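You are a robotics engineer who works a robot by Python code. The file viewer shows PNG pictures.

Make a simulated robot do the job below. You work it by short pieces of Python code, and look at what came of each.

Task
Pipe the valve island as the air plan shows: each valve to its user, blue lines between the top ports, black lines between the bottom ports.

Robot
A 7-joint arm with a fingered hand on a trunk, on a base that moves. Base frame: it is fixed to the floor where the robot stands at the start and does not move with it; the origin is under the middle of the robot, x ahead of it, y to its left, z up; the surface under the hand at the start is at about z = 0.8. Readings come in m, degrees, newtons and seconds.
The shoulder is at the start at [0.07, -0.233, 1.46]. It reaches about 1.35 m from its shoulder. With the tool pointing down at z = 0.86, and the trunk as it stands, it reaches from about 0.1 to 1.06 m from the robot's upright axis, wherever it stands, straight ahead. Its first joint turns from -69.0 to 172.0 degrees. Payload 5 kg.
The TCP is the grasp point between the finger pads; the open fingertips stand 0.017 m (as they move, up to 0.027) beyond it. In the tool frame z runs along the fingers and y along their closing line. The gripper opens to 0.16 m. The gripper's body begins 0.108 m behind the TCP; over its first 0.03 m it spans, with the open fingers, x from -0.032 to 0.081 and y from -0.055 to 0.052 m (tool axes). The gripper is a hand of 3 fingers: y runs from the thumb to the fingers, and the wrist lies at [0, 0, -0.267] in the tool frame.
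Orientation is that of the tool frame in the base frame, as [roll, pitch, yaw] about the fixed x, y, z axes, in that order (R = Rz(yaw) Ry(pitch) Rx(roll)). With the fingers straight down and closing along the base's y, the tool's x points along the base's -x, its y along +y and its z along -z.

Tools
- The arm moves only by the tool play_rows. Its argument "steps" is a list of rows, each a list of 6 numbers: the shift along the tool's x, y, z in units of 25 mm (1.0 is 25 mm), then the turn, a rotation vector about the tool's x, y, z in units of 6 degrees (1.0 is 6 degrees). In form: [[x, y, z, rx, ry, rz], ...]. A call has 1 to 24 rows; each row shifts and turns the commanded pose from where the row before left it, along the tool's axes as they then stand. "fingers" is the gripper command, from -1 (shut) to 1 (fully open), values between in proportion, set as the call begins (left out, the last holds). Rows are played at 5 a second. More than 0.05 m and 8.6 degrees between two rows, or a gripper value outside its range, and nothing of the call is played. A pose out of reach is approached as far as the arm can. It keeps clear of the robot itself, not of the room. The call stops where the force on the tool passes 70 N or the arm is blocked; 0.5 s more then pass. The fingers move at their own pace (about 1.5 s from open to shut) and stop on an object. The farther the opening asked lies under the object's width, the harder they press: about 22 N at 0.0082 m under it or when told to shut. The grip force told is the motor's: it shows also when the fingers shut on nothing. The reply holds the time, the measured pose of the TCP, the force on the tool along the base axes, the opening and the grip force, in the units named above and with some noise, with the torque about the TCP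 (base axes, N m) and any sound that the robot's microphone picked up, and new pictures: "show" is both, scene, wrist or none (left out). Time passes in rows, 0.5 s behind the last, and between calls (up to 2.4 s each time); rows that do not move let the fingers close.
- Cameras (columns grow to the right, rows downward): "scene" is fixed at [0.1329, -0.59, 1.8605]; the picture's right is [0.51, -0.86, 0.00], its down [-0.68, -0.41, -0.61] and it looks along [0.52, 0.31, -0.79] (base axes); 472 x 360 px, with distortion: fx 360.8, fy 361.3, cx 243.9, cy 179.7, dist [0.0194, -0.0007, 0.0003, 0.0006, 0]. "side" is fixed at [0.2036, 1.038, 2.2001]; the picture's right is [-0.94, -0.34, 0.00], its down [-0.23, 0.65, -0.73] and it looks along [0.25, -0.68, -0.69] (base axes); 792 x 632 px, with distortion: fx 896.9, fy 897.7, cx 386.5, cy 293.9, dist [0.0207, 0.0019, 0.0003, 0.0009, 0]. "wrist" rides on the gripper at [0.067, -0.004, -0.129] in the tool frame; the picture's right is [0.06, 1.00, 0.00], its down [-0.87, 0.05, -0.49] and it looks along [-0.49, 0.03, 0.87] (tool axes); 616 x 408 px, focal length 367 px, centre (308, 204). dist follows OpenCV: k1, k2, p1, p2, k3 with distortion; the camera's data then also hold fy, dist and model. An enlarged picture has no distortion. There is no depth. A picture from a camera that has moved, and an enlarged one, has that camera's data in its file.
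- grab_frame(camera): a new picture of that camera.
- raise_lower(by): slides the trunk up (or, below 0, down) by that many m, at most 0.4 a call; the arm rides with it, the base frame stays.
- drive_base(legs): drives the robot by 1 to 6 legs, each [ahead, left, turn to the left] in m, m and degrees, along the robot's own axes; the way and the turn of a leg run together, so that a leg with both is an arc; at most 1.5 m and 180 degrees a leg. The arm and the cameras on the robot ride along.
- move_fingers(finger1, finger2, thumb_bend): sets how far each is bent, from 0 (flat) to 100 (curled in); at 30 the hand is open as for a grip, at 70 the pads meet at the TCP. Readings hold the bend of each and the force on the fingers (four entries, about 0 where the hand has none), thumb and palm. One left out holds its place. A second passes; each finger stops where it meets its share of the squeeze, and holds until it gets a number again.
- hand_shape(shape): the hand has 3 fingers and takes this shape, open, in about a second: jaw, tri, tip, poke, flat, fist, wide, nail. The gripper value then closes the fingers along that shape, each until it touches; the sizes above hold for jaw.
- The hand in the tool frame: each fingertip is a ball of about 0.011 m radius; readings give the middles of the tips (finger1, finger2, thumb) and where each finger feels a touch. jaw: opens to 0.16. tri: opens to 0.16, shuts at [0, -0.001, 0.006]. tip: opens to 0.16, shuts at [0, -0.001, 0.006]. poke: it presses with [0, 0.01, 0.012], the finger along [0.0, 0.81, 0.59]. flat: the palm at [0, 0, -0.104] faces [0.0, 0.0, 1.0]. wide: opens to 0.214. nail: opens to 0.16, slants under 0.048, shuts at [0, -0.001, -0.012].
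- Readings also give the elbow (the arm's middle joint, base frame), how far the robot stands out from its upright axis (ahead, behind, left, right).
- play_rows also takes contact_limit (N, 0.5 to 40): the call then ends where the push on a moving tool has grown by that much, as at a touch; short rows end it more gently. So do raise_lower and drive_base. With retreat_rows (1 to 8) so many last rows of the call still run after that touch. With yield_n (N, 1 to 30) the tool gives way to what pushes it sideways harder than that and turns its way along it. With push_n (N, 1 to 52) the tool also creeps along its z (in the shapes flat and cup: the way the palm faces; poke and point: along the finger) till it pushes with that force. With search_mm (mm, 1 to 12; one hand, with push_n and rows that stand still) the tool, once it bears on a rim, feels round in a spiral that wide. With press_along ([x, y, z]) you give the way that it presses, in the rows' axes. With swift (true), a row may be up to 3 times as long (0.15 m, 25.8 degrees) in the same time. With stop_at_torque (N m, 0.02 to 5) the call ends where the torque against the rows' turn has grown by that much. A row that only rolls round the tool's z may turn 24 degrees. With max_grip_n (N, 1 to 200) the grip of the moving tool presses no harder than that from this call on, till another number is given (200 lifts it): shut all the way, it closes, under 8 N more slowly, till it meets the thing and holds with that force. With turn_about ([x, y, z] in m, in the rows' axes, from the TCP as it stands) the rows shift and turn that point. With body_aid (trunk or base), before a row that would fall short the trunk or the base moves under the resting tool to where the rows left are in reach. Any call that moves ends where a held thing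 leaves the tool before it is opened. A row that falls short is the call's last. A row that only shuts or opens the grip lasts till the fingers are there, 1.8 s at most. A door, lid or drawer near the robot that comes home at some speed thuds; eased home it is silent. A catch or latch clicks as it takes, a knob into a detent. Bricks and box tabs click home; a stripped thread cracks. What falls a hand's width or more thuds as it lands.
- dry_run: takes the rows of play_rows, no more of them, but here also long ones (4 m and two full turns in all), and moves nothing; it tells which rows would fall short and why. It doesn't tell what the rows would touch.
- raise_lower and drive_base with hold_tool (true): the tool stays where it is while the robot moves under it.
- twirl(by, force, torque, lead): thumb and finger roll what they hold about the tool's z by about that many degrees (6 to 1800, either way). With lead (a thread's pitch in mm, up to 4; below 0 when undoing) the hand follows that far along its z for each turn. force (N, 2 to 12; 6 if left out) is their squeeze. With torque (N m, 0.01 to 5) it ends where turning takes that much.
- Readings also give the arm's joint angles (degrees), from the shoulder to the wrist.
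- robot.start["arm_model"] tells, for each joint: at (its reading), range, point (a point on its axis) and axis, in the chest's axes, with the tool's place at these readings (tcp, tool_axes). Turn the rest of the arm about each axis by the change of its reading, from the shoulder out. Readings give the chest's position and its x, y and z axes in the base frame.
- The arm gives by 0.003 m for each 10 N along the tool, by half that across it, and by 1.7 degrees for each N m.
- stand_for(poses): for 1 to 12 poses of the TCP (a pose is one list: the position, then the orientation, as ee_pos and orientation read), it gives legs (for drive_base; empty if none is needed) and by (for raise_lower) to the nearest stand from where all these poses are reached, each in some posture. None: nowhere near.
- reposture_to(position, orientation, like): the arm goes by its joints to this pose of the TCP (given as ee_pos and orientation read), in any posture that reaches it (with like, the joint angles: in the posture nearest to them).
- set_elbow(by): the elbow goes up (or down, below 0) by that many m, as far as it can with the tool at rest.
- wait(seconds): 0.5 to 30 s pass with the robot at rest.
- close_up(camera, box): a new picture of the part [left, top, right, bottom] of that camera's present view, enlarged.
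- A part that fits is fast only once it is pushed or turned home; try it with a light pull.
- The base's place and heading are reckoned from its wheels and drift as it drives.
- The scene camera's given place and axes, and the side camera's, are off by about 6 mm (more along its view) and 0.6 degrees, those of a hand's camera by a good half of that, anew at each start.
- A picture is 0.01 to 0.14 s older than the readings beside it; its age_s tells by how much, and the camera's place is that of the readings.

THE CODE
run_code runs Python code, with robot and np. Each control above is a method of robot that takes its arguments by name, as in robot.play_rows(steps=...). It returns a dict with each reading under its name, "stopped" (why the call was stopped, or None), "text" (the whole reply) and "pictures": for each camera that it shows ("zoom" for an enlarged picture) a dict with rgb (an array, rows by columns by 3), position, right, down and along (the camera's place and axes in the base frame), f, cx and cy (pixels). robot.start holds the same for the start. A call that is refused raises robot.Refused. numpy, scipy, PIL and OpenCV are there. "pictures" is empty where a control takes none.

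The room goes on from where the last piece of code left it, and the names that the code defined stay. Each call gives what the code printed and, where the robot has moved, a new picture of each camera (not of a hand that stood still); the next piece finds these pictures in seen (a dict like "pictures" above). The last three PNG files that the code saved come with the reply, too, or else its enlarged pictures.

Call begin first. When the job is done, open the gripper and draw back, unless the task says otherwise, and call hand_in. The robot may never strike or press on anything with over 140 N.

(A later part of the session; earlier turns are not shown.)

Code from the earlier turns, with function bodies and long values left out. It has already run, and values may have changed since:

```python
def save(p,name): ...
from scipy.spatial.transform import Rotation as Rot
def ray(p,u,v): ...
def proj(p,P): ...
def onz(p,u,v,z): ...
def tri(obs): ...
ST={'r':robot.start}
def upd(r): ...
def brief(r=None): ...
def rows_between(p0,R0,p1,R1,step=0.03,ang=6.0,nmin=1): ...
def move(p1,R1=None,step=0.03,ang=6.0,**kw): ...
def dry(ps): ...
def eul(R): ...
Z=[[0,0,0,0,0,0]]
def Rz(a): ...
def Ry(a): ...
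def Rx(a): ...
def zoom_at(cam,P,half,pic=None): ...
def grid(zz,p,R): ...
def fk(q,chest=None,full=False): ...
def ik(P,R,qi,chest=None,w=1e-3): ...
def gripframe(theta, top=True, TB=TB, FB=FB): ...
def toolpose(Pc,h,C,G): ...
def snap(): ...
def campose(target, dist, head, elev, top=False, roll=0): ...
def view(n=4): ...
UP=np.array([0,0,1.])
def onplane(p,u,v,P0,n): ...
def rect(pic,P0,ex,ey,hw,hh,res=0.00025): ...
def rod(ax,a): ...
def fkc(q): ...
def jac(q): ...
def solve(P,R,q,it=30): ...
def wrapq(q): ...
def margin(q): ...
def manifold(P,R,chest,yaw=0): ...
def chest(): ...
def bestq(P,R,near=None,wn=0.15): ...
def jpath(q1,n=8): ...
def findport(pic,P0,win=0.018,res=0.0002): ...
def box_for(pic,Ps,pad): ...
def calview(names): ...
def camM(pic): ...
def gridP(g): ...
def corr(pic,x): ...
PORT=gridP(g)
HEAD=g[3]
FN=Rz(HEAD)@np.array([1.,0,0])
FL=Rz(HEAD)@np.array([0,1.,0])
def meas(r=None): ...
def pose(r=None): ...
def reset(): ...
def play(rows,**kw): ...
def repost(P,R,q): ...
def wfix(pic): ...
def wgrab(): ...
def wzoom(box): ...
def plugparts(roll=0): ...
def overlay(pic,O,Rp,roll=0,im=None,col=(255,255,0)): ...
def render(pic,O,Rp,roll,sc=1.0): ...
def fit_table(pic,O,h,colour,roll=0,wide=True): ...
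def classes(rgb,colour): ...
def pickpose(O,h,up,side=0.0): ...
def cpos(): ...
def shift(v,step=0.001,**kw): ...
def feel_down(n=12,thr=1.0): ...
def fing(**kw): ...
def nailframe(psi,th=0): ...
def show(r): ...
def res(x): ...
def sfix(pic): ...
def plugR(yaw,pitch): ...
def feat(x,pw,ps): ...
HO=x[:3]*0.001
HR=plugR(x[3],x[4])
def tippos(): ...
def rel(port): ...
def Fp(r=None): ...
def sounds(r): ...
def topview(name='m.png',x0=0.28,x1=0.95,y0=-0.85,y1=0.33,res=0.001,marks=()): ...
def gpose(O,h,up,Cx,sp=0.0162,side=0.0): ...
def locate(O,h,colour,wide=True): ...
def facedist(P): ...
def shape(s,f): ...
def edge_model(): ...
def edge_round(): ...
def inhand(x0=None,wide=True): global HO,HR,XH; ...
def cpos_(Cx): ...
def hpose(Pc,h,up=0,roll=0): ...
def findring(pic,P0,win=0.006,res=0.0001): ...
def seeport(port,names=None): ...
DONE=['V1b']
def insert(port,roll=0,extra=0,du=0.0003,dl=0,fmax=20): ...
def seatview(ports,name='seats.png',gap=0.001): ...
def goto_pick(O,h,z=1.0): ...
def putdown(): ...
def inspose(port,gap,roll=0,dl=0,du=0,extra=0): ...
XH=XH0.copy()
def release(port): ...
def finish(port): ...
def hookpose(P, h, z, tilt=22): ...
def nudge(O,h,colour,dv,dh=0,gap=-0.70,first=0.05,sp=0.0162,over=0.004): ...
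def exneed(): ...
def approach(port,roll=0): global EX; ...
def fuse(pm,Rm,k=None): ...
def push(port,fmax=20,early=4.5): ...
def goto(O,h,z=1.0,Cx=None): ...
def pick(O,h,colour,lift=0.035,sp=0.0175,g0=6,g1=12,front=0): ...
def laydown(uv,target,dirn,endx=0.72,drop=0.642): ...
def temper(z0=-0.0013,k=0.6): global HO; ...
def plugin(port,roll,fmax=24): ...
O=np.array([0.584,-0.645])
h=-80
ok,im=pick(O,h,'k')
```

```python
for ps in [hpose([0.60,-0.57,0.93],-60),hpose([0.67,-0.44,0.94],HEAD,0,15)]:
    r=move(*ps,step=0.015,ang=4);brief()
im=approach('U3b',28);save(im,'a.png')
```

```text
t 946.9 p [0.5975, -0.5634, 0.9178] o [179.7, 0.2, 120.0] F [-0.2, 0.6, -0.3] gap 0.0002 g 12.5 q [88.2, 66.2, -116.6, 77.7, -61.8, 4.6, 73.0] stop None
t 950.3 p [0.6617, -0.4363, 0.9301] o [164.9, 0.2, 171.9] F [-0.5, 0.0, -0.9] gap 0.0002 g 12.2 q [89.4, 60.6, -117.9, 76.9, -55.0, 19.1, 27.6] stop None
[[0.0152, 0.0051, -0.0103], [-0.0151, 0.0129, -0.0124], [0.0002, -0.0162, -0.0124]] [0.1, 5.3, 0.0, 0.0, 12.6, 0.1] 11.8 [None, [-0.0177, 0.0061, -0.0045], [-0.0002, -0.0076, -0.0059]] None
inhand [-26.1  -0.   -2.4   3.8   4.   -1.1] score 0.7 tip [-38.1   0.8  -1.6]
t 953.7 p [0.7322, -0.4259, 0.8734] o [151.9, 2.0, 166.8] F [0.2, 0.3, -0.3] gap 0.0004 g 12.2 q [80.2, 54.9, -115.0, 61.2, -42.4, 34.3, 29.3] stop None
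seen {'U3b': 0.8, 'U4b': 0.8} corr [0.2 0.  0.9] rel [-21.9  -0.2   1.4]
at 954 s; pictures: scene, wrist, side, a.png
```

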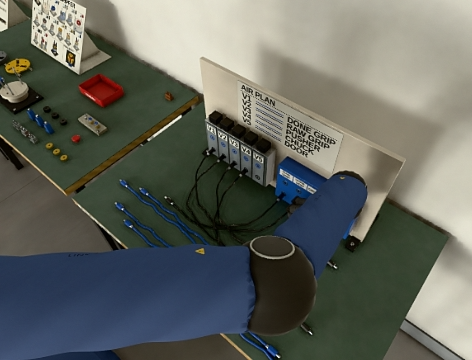

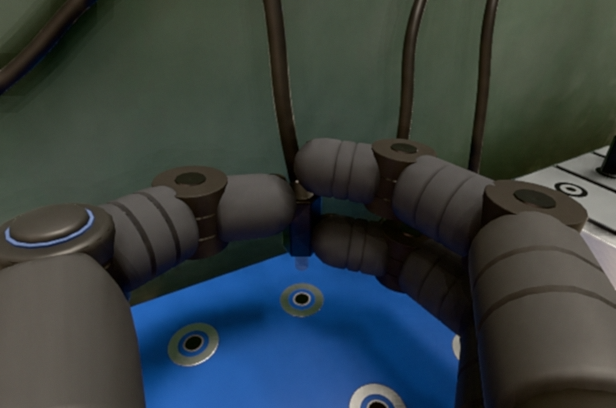

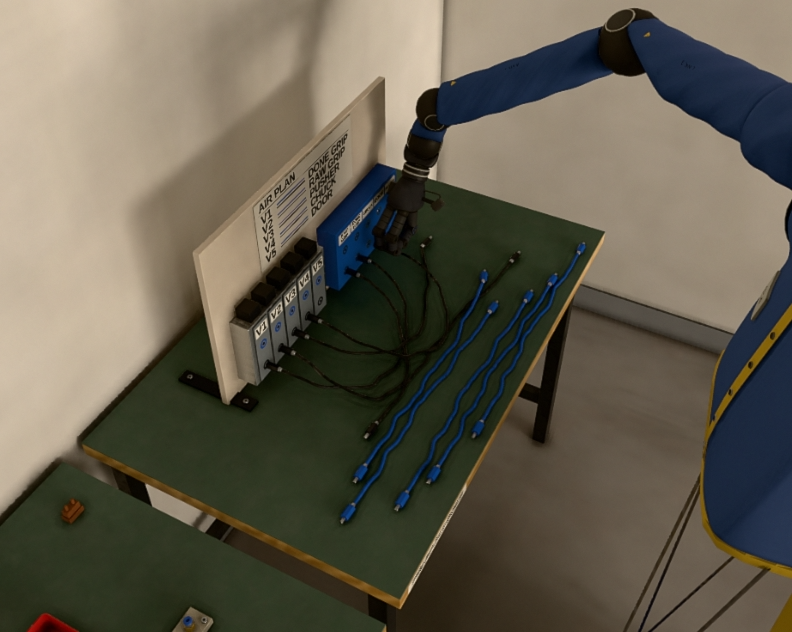

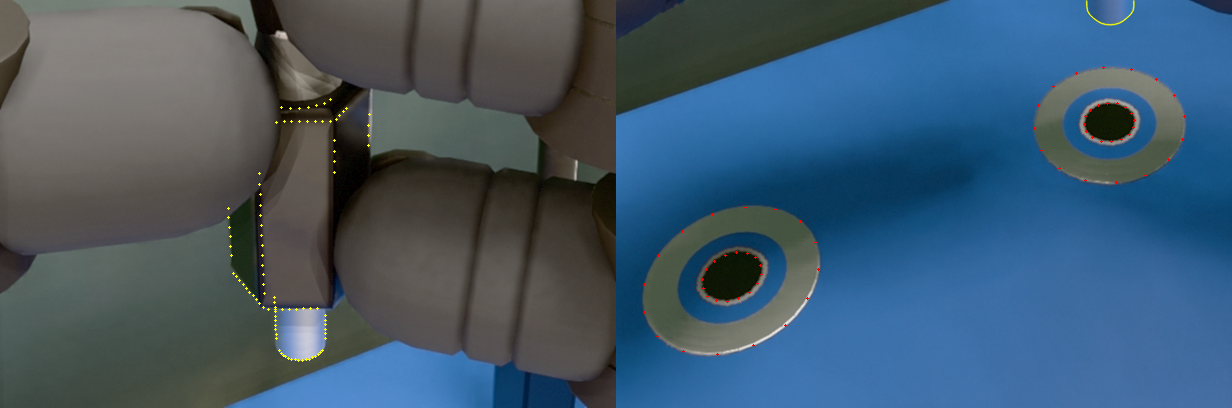

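```python
ok=plugin('U3b',28);print(ok,DONE)
if ok: topview()
```

```text
tempered 0.2
seen {'U3b': 0.79, 'U4b': 0.79} corr [ 0.2 -0.4 -0.9] rel [-11.8  -0.4  -0.9]
0:-0,1,-0 1:0,-0,-1 2:-0,1,0 3:0,0,-0 4:-1,1,-2 5:-0,0,0 6:-2,-0,-0 7:-3,-1,1 8:-4,-1,-0 9:-5,1,-1 10:-6,0,0 11:-6,-0,-1 12:-9,0,-1 13:-10,1,2 14:-14,0,2 15:-13,0,0 16:-15,1,1 17:-18,1,0 18:-18,-1,1 19:-22,-0,-0 20:-25,1,2
[0.1, 23.9, 0.1, 0.0, 13.4, 0.0] [-0.15, -0.9, 0.41] [None, [-0.024, 0.0385, -0.0177], [0.0017, -0.008, -0.0072]] [20.   0.  -0.3]
False ['V1b', 'U1b', 'V2b', 'U2b', 'V3b', 'V4b']
at 965 s; pictures: scene, wrist, side, fail.png
```

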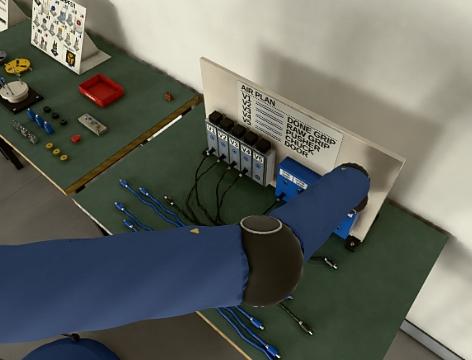

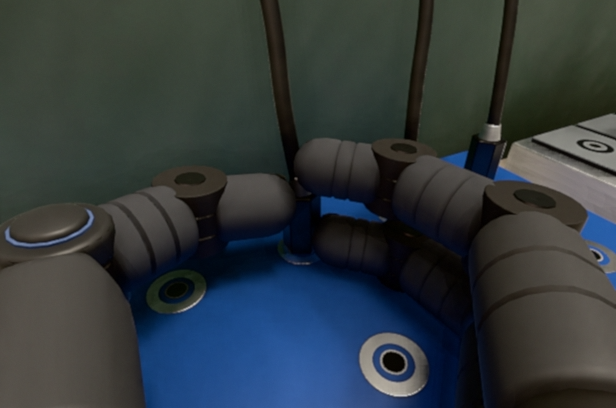

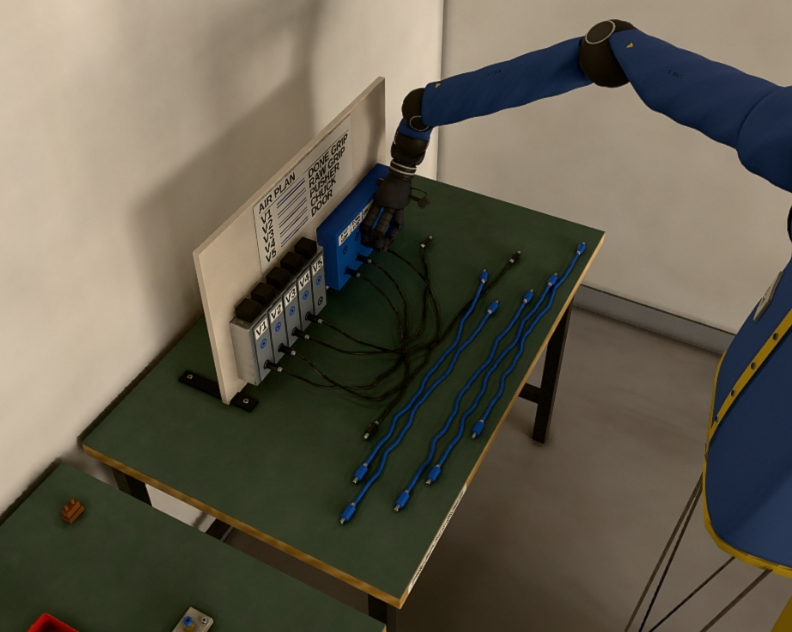

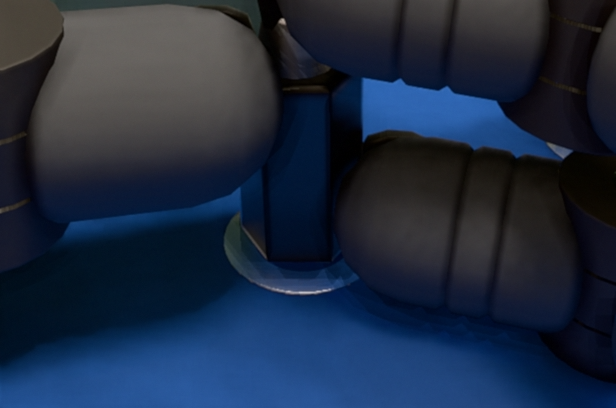

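```python
r=shift(-FN*0.006,step=0.002);print(Fp(),r['finger forces'],r.get('touch'),rel('U3b'))
def swing(deg):
    p,R=pose();c=p+R@np.array([-0.012,0,-0.004])
    Q=Rot.from_rotvec(-R[:,2]*np.radians(deg)).as_matrix()
    r=move(c+Q@(p-c),Q@R,step=0.002,ang=1);print(Fp(),r['finger forces'],r.get('touch'))
from scipy.spatial.transform import Rotation as Rot
swing(4.5);brief()
ok=push('U3b',24,99);print(ok)
save(wzoom([240,172,368,300]),'fail.png')
```

```text
[-9.6 -0.4 -1. ] [0.0, 17.3, 0.1, 0.0, 13.9, 0.0] [None, [-0.0253, 0.0387, -0.0178], [0.0, -0.0077, -0.0064]] [14.  -0.  -0.3]
[-5.2 -0.5 -2.3] [0.0, 5.0, 0.0, 0.0, 13.4, 0.0] [None, [-0.0181, 0.0052, -0.0041], [-0.0009, -0.0073, -0.0056]]
t 967.0 p [0.7673, -0.4301, 0.8695] o [152.0, 3.7, 170.1] F [-5.2, 0.2, -2.3] gap 0.0002 g 12.0 q [79.8, 50.3, -116.5, 53.2, -42.4, 38.7, 24.5] stop None
15:-5,-1,-1 16:-9,1,-2 17:-12,0,0 18:-13,-0,1 19:-16,1,1 20:-19,0,1 21:-23,2,1 22:-25,0,2
[0.1, 15.3, 0.0, 0.0, 12.4, 0.7] [-0.03, -0.47, 0.03] [None, [-0.0205, 0.0067, -0.0061], [0.0005, -0.0075, -0.0064]] [22.   2.1  0.4]
False
at 970 s; pictures: scene, wrist, side, fail.png
```

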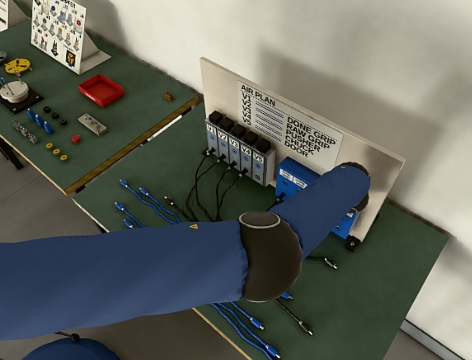

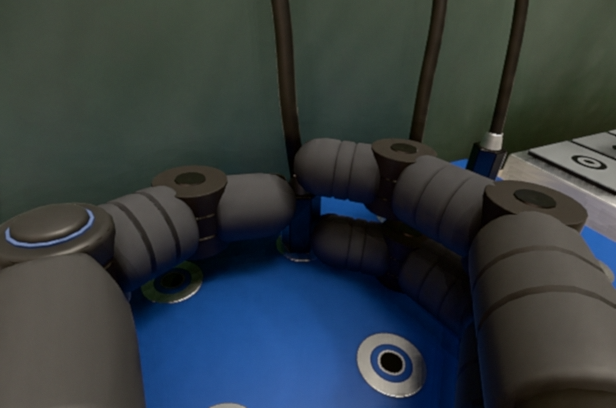

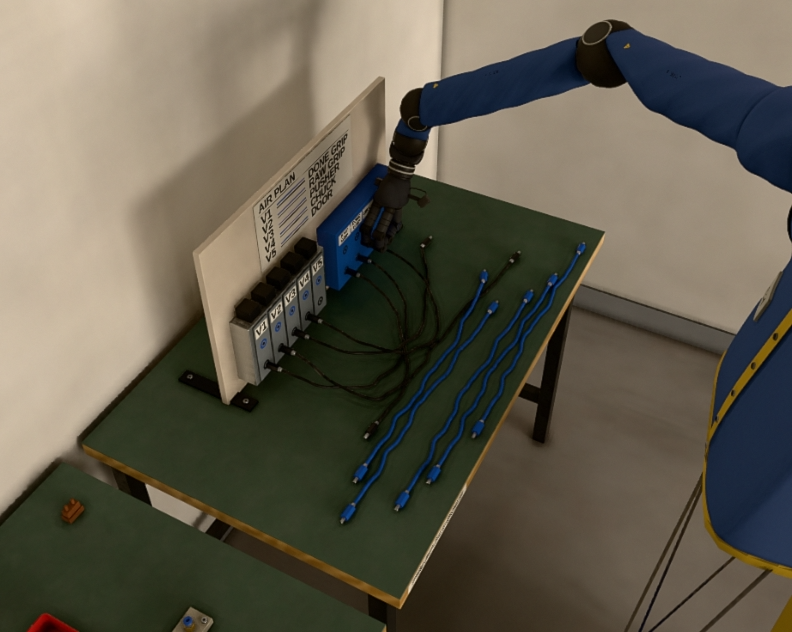

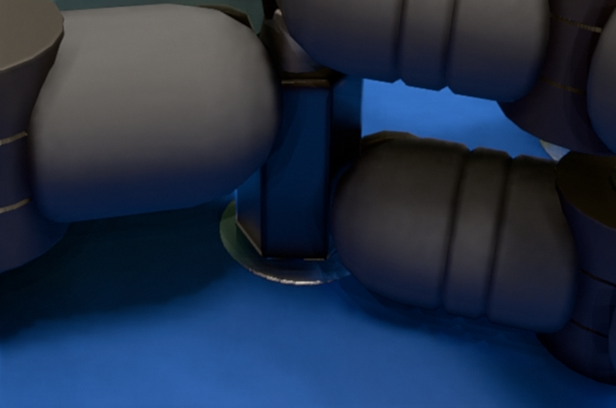

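```python
print(ST['r']['text'][-600:])
log=[]
for i in range(16):
    r=shift(-FN*0.001);log.append((float(rel('U3b')[0]),float(Fp()[0]),sounds(r)))
    if Fp()[0]>4.5 or sounds(r): break
print(log)
save(wzoom([240,172,368,300]),'fail.png')
```

```text
1, 15.3, 0.0, 0.0, 12.4, 0.7]
fingertips: [[0.0144, 0.0052, -0.0111], [-0.0151, 0.0129, -0.0124], [0.0002, -0.0162, -0.0124]]
touch: [-, [-0.0205, 0.0067, -0.0061], [0.0005, -0.0075, -0.0064]]
joint angles: [79.3, 49.7, -116.3, 52.1, -42.1, 39.0, 24.2]
elbow: [0.3307, -0.4846, 1.4103]
joints allow a turn about the tool's z of: [180.0, -220.0]
trunk travel left (down, up): [-0.889, 0.051]
robot x, y, heading: [-0.1195, 0.1555, 0.0]
stands out: [0.918, 0.28, 0.28, 0.765]
chest position: [-0.1155, 0.1446, 1.4965]
chest axes: [[1.0, 0.0022, -0.0025], [-0.0022, 1.0, 0.0053], [0.0025, -0.0053, 1.0]]
[(21.0, -22.0, []), (20.0, -20.8, []), (19.0, -17.0, []), (18.0, -12.4, []), (17.0, -9.2, []), (16.0, -5.5, []), (15.0, -5.2, []), (14.0, 0.8, []), (13.0, 2.3, []), (12.0, 5.3, [])]
at 974 s; pictures: scene, wrist, side, fail.png
```

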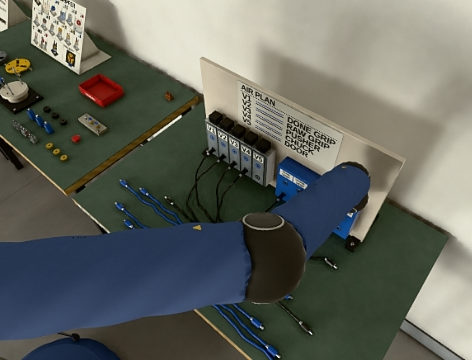

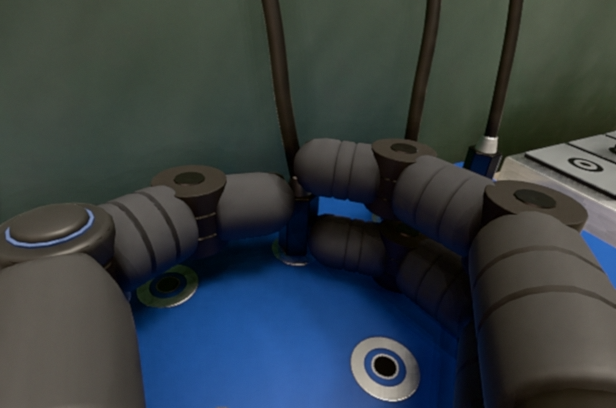

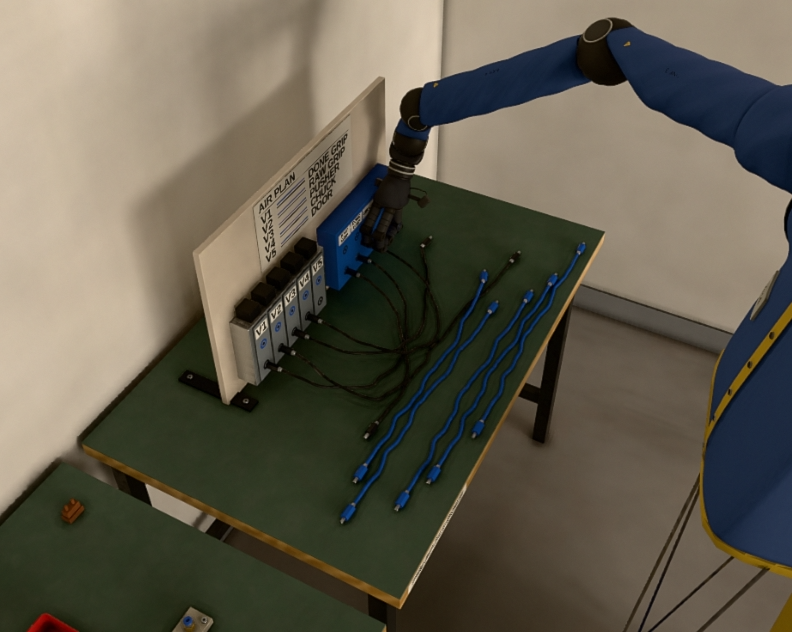

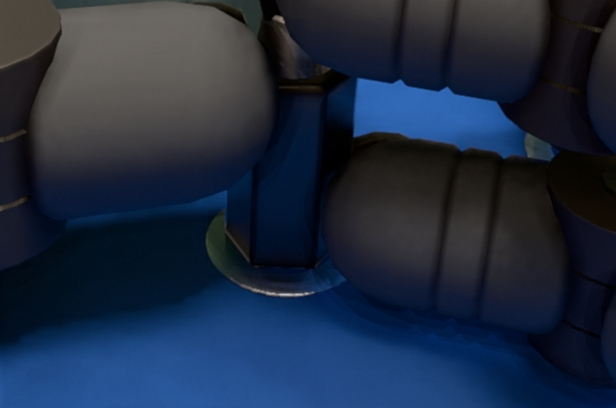

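```python
log=[]
for i in range(4):
    r=shift(-FN*0.001);log.append((float(rel('U3b')[0]),float(Fp()[0]),sounds(r)))
    if Fp()[0]>8 or sounds(r): break
print(log)
if Fp()[0]>7:
    r=shift(FN*0.003);print(Fp());release('U3b');seatview(['U1b','U2b','U3b','V4b'])
```

```text
[(11.0, 6.7, []), (10.0, 9.1, [])]
[ 0.5  1.4 -0.4]
[0.1, 0.0, 0.1, 0.0, 0.0, 0.0] [ 0.4  0.1 -0.4] []
[-1.  -0.2  1.1] []
at 982 s; pictures: scene, wrist, side, seats.png
```

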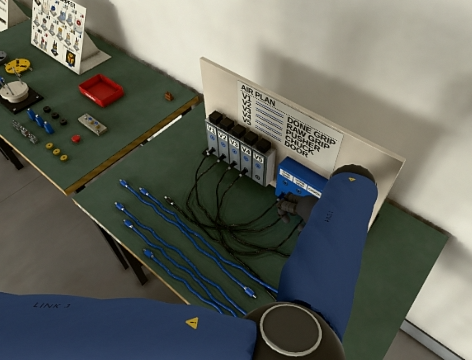

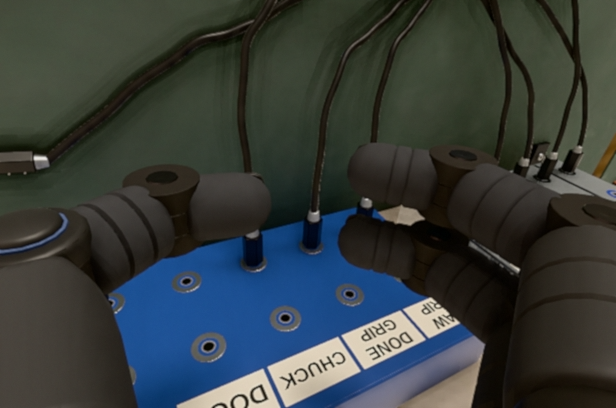

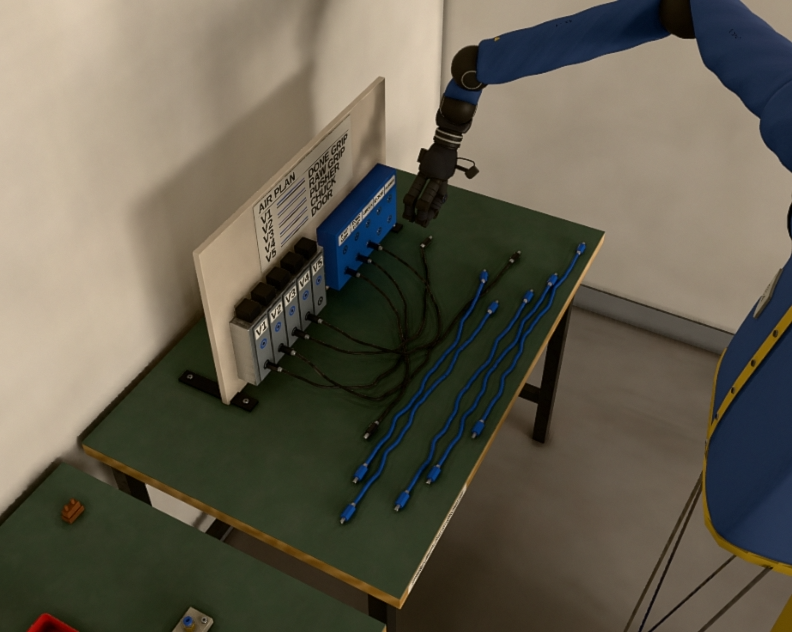

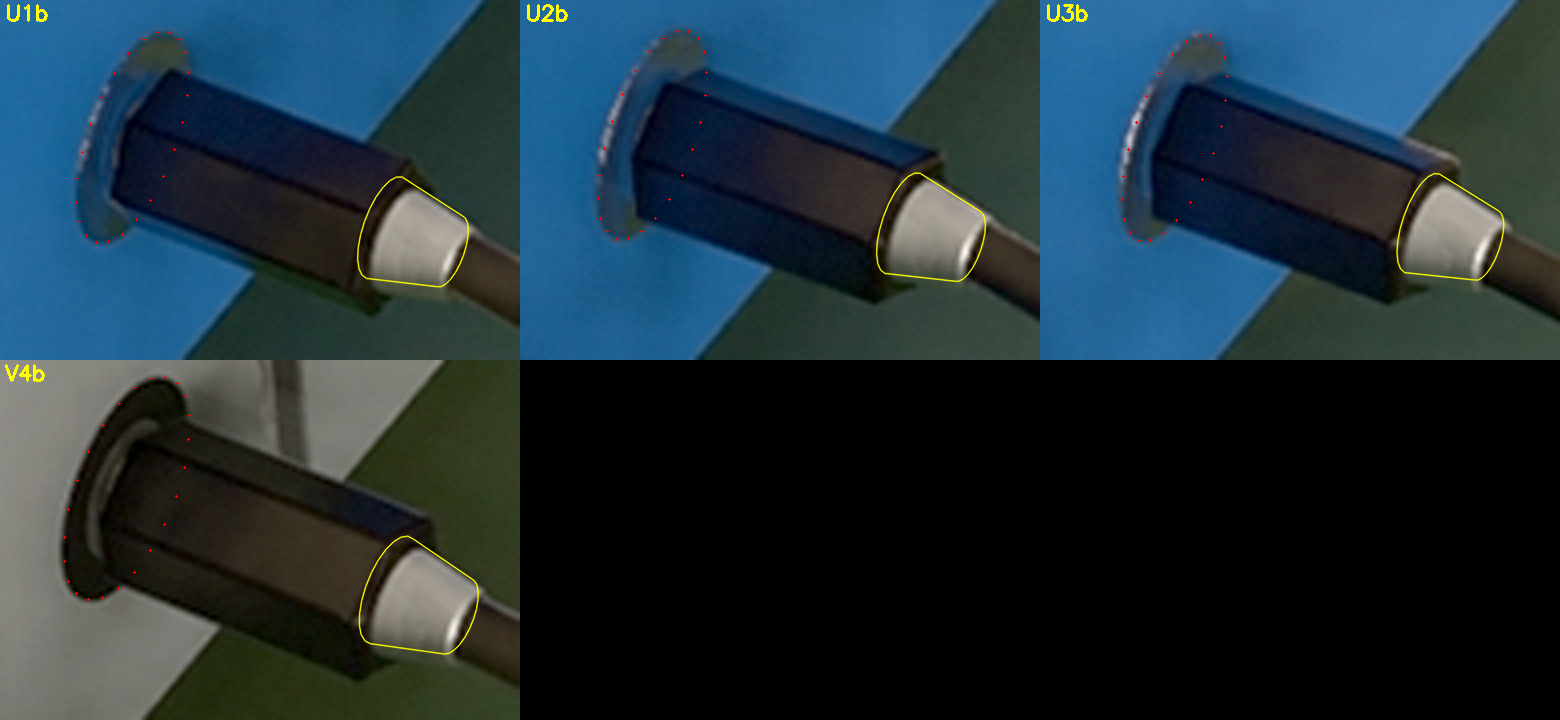

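```python
HEARD=[]
def upd(r):
    if 'ee_pos' in r: ST['r']=r
    s=sounds(r)
    if s: HEARD.append((r.get('time'),s));print('SOUND',s)
    return r
def inspose(port,gap,roll=0,dl=0,du=0,extra=0):
    ya=min(max(0,XH[3]-0.7),4.5)
    Rp=Rz(HEAD)@Rx(roll)@Rz(ya)@Ry(-extra);R=Rp@HR.T
    tip=PORT[port]-FN*gap+FL*dl+UP*du
    return tip-R@(HO+HR[:,0]*0.012),R
topview()
```

```text
at 982 s; pictures: m.png
```

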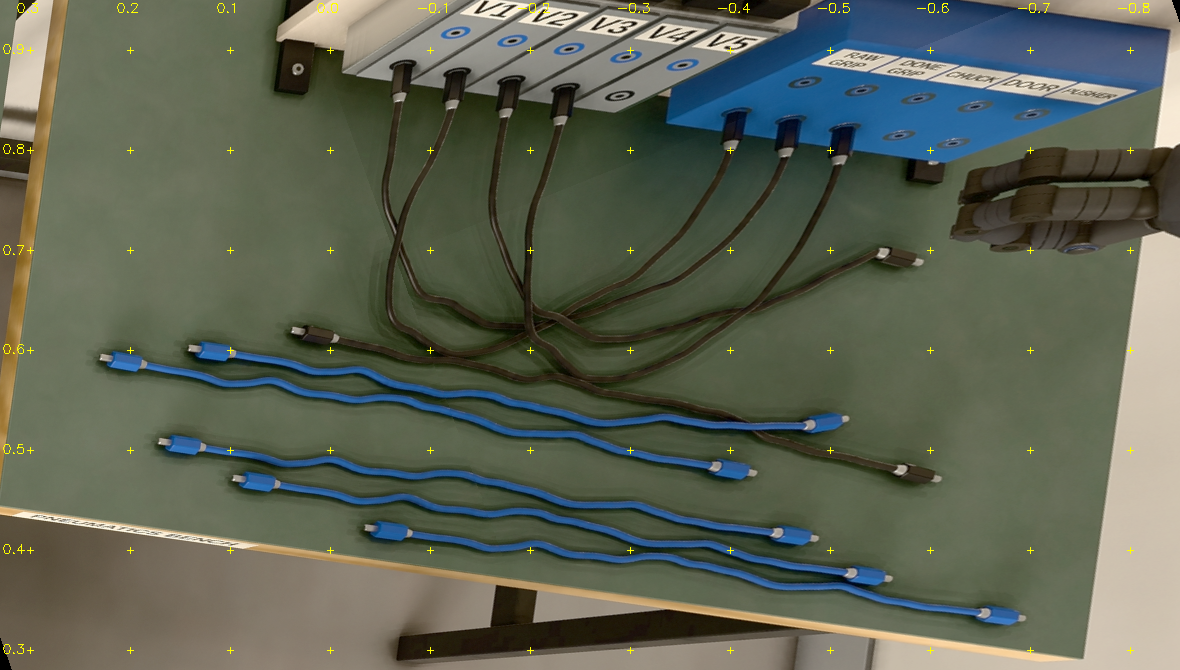

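```python
p,R=pose();move([0.62,-0.42,1.04],R)
O=np.array([0.621,0.027]);h=80
goto(O,h,1.02)
O,h,im=nudge(O,h,'k',(0.045,-0.008),gap=-0.73)
save(im,'n.png');print(O,h)
```

```text
[98.8, 30.9, -119.5, 104.2, -64.2, 1.1, -8.5] [-0.  0. -0.]
plug [0.6186 0.0273 0.807 ] 78.1 [0.87 0.72]
F [-0.5, -0.8, 0.2] [0.0, 0.0, 0.0, 0.1, 0.1, 0.0]
plug [0.6629 0.0123 0.807 ] 57.7 [0.82 0.68]
[0.6629 0.0123 0.807 ] 57.65701802783704
at 999 s; pictures: scene, wrist, side, n.png
```

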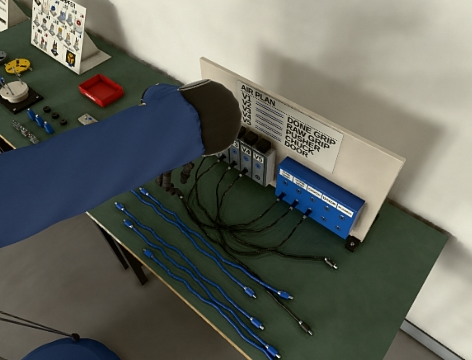

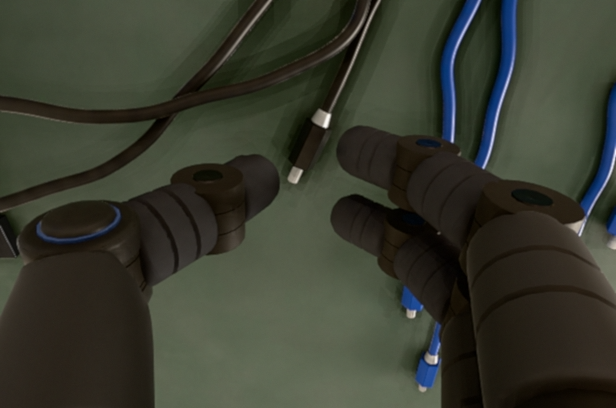

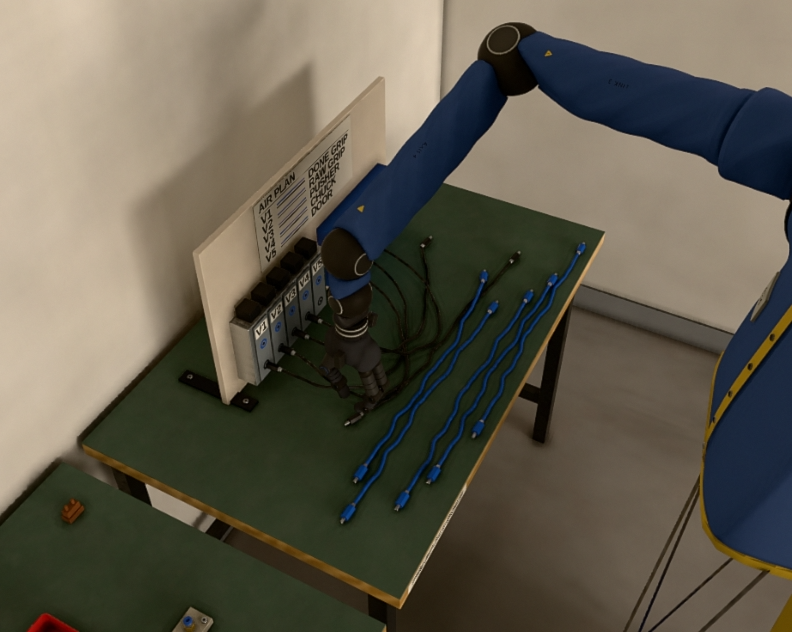

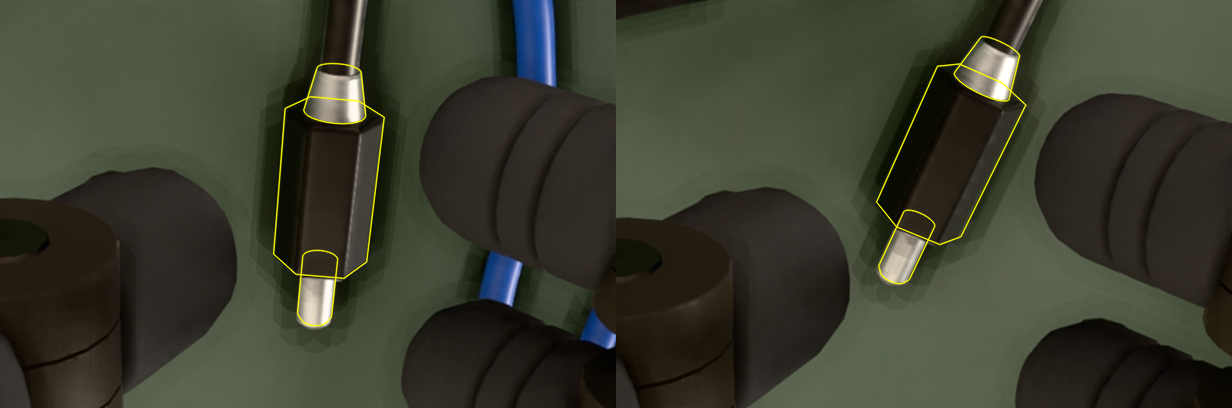

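```python
ok,im=pick(O,h,'k',front=0.03);print(ok);save(im,'p.png')
```

```text
plug [0.6639 0.0133 0.807 ] 57.8 [0.77 0.71]
plug [0.6633 0.0122 0.807 ] 57.4 [0.68 0.61]
down 7 [ 0.654  -0.0018  0.8091] [0.7, 1.7, 0.0, 0.0, 0.9, 0.1] [-0.5, -0.3, 4.0] [[0.0139, 0.0177, -0.0017], [-0.0159, 0.0184, -0.0014], [0.0006, -0.0245, -0.0015]]
[[0.0155, 0.0072, -0.0114], [-0.0151, 0.0156, -0.0121], [-0.0006, -0.0188, -0.0125]] [1.2, 2.9, 0.0, 0.0, 5.5, 0.1] 4.5 [[0.0154, 0.0066, 0.0], [-0.0164, 0.0084, -0.0068], [0.0006, -0.0103, -0.0089]] None
[[0.0152, 0.0073, -0.0111], [-0.0151, 0.0156, -0.0121], [-0.0006, -0.0169, -0.0127]] [0.1, 2.2, 0.0, 0.1, 4.5, 0.0] 4.8 [None, [-0.0164, 0.0071, -0.0077], [0.001, -0.0102, -0.0092]] None
inhand [-26.1   0.7  -5.7   4.1  -0.7   1.5] score 0.67 tip [-38.1   1.6  -5.9]
True
at 1020 s; pictures: scene, wrist, side, p.png
```

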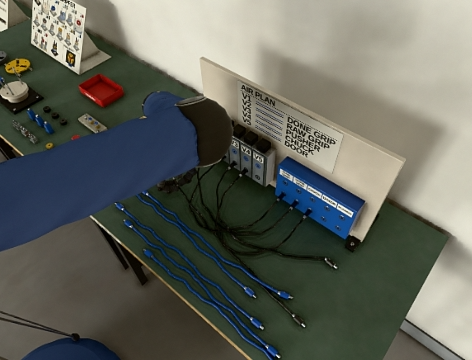

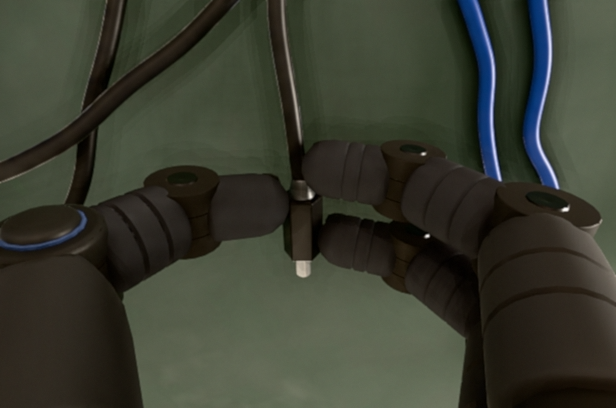

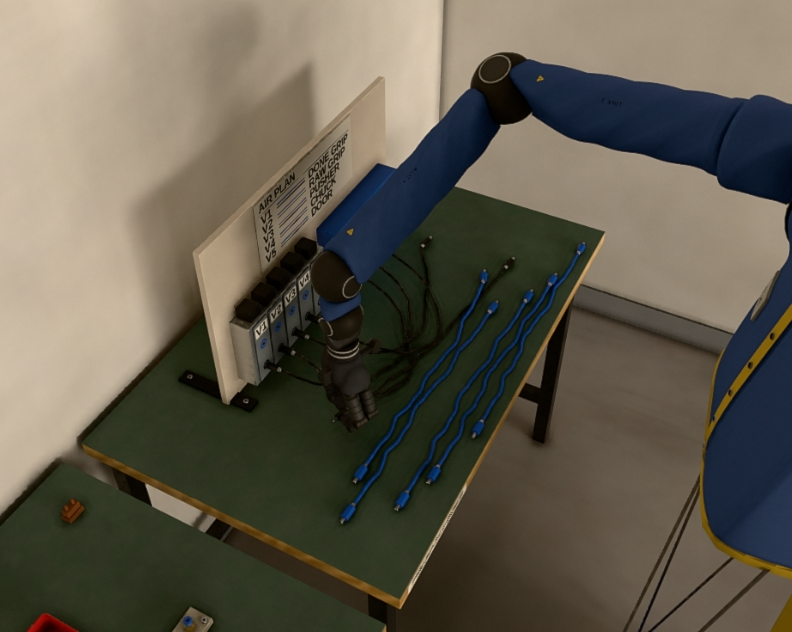

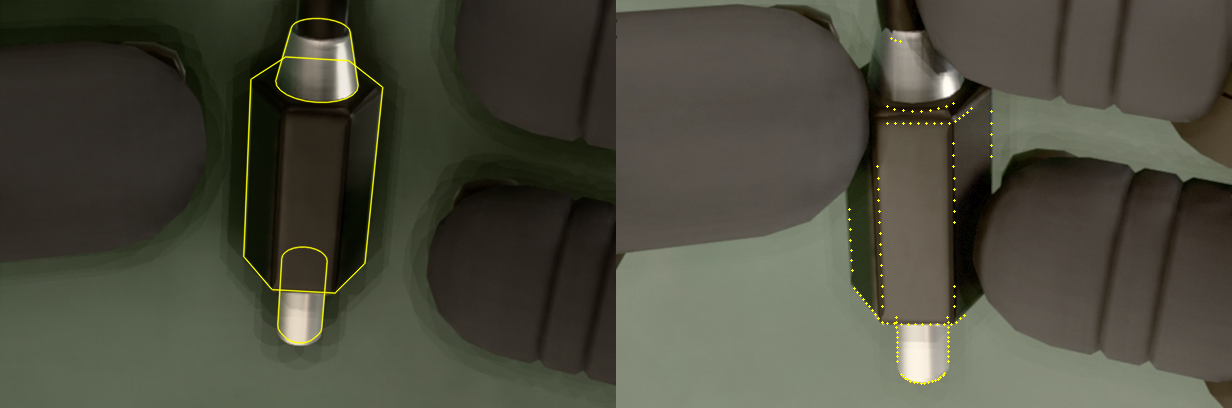

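```python
r=move(*hpose([0.71,0.14,0.84],70),step=0.012,ang=3,contact_limit=3);show(r)
r=play(Z*8,fingers=-1,max_grip_n=13);show(r)
save(inhand(),'p.png')
```

```text
[[0.0152, 0.0073, -0.0111], [-0.0151, 0.0156, -0.0121], [-0.0006, -0.0169, -0.0127]] [0.0, 2.1, 0.0, 0.0, 4.7, 0.0] 5.0 [None, [-0.0163, 0.0071, -0.0077], [0.001, -0.0097, -0.0091]] None
[[0.0152, 0.0073, -0.0111], [-0.0151, 0.0156, -0.0121], [-0.0006, -0.0169, -0.0127]] [0.1, 2.1, 0.0, 0.1, 4.6, 0.0] 5.1 [None, [-0.016, 0.0068, -0.008], [0.0014, -0.0097, -0.0091]] None
inhand [-26.5   0.6  -5.3   3.9  -0.7   1.5] score 0.68 tip [-38.4   1.4  -5.4]
at 1027 s; pictures: scene, wrist, side, p.png
```

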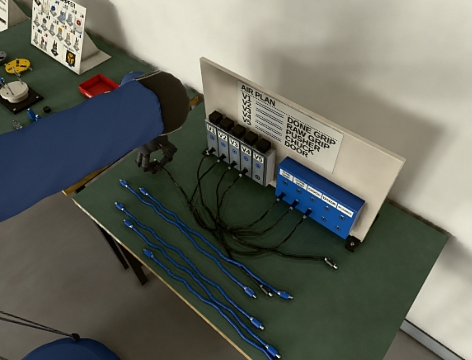

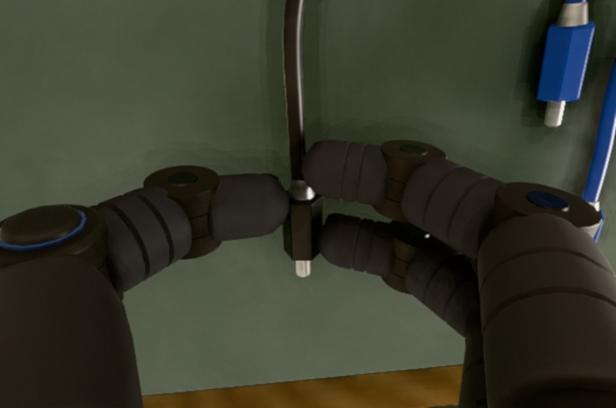

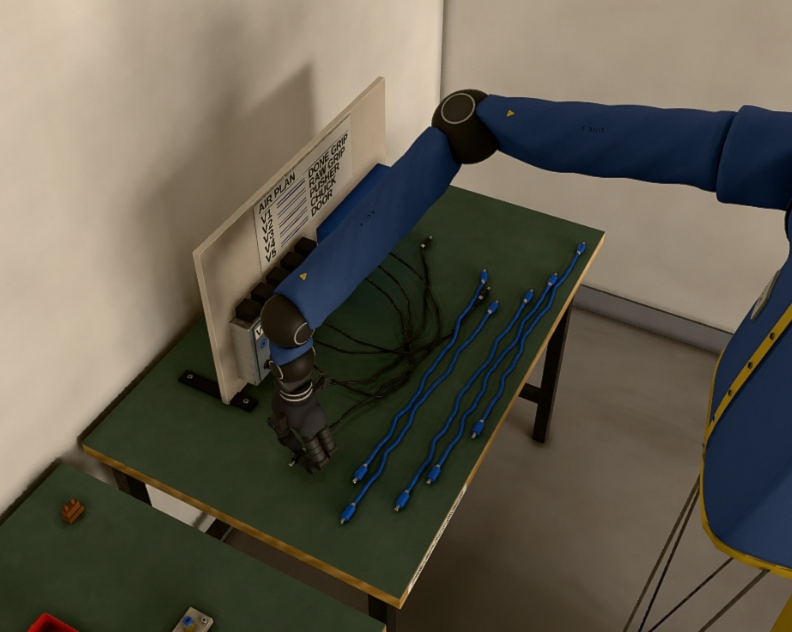

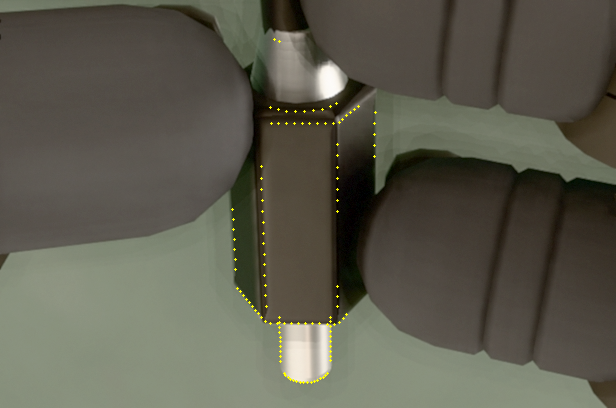

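```python
r=move(*hpose([0.72,0.17,0.83],72),step=0.008,ang=3,contact_limit=3);show(r)
p,R=pose();O=(p+R@HO)[:2];h=72
putdown()
ok,im=pick(O,h,'k');print(ok);save(im,'p.png')
```

```text
[[0.0152, 0.0073, -0.0111], [-0.0146, 0.0154, -0.0127], [-0.0006, -0.0169, -0.0127]] [0.0, 2.1, 0.0, 0.0, 4.7, 0.0] 4.9 [None, [-0.0158, 0.0066, -0.0078], [0.0009, -0.0105, -0.0094]] None
STOPPED: stopped in row 10: the force on the tool changed by as much as was asked; the commanded pose now lies on the row's line, as far along as the tool got
plug [0.7247 0.1857 0.807 ] 70.9 [0.85 0.74]
plug [0.7252 0.1872 0.807 ] 71.0 [0.81 0.72]
down 8 [0.7189 0.1712 0.8091] [2.1, 1.0, 0.0, 0.1, 1.0, 0.1] [1.2, -0.4, 4.3] [[0.0161, 0.0174, -0.0025], [-0.0133, 0.0189, -0.0031], [0.0004, -0.0249, -0.002]]
[[0.0146, 0.0069, -0.0115], [-0.0145, 0.0158, -0.0124], [0.0007, -0.0192, -0.0132]] [0.7, 2.8, 0.0, 0.0, 5.2, 0.1] 5.0 [[0.015, 0.0064, -0.0017], [-0.0156, 0.0066, -0.0089], [0.0001, -0.01, -0.0089]] None
[[0.0146, 0.0069, -0.0115], [-0.0145, 0.0158, -0.0124], [0.0007, -0.0192, -0.0132]] [0.0, 2.1, 0.0, 0.1, 4.8, 0.1] 4.3 [None, [-0.0159, 0.0069, -0.0077], [0.0012, -0.0101, -0.0086]] None
inhand [-26.5   0.8  -5.    4.8  -0.    3.5] score 0.68 tip [-38.5   1.8  -5. ]
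True
at 1050 s; pictures: scene, wrist, side, p.png
```

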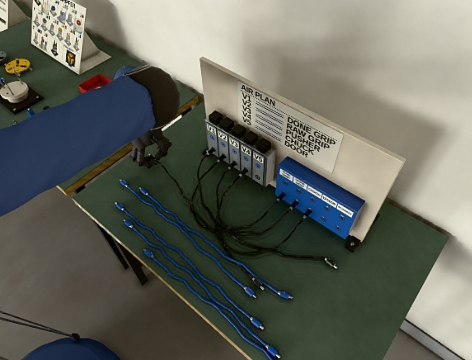

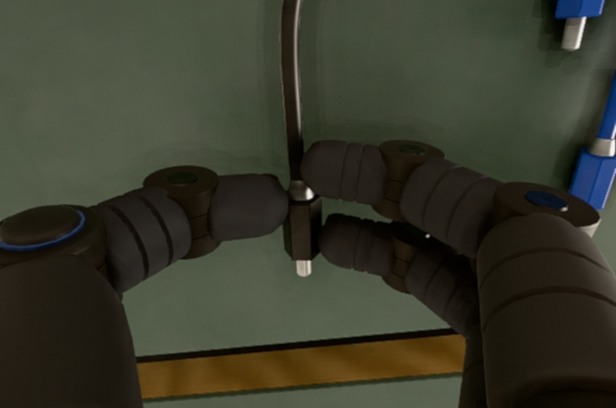

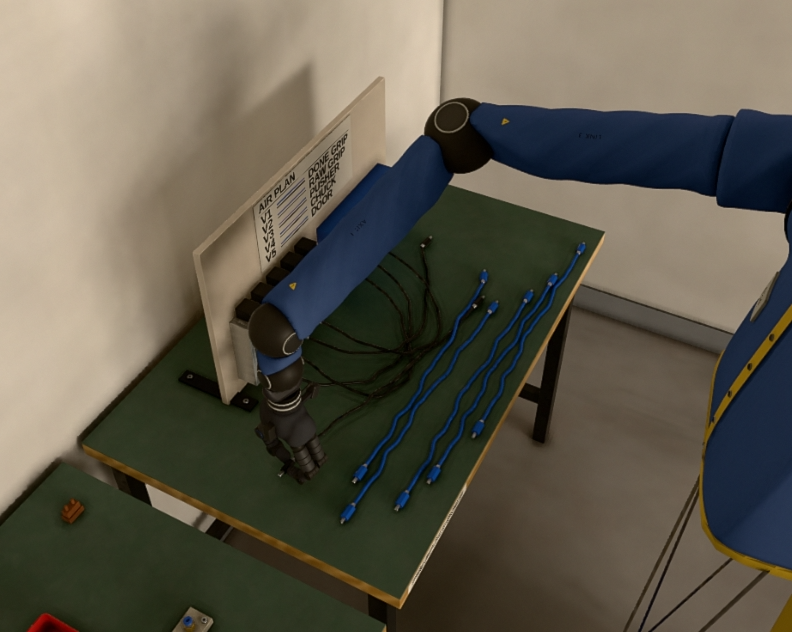

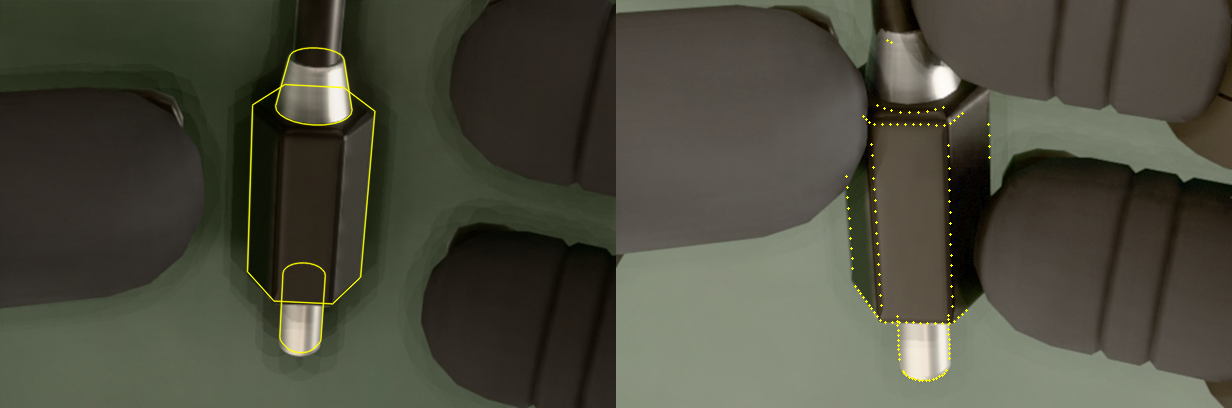

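```python
brief()
p,R=pose();O=(p+R@HO)[:2];h=71
putdown()
ok,im=pick(O,h,'k',g0=4);print(ok);save(im,'p.png')
```

```text
t 1050.2 p [0.7169, 0.1629, 0.832] o [180.0, 0.2, -109.1] F [0.0, -0.2, -0.7] gap 0.0061 g 4.3 q [82.7, 9.9, -118.3, 71.3, -59.5, 1.9, -7.0] stop None
STOPPED: stopped in row 11: the force on the tool changed by as much as was asked; the commanded pose now lies on the row's line, as far along as the tool got
plug [0.7254 0.1868 0.807 ] 70.4 [0.85 0.74]
plug [0.7249 0.1861 0.807 ] 70.6 [0.85 0.71]
down 6 [0.7187 0.1693 0.8098] [1.1, 0.9, 0.0, 0.1, 0.0, 0.0] [-0.3, 1.1, 2.4] [[0.0154, 0.0185, -0.0018], [-0.0156, 0.0175, -0.0014], None]
[[0.0141, 0.0069, -0.0131], [-0.0156, 0.0155, -0.0123], [-0.0002, -0.0188, -0.0127]] [1.7, 2.0, 0.0, 0.0, 4.8, 0.0] 4.1 [[0.0148, 0.0075, -0.0022], [-0.016, 0.0077, -0.009], [-0.0011, -0.0109, -0.0083]] None
[[0.0147, 0.0068, -0.0108], [-0.0149, 0.015, -0.0106], [-0.0008, -0.0174, -0.0139]] [0.1, 2.7, 0.0, 0.0, 5.8, 0.0] 5.8 [None, [-0.0196, 0.0087, -0.0035], [-0.0012, -0.0081, -0.0082]] None
inhand [-27.2   2.4  -1.8   7.9   5.7  -2.7] score 0.66 tip [-39.    4.   -0.6]
True
at 1070 s; pictures: scene, wrist, side, p.png
```

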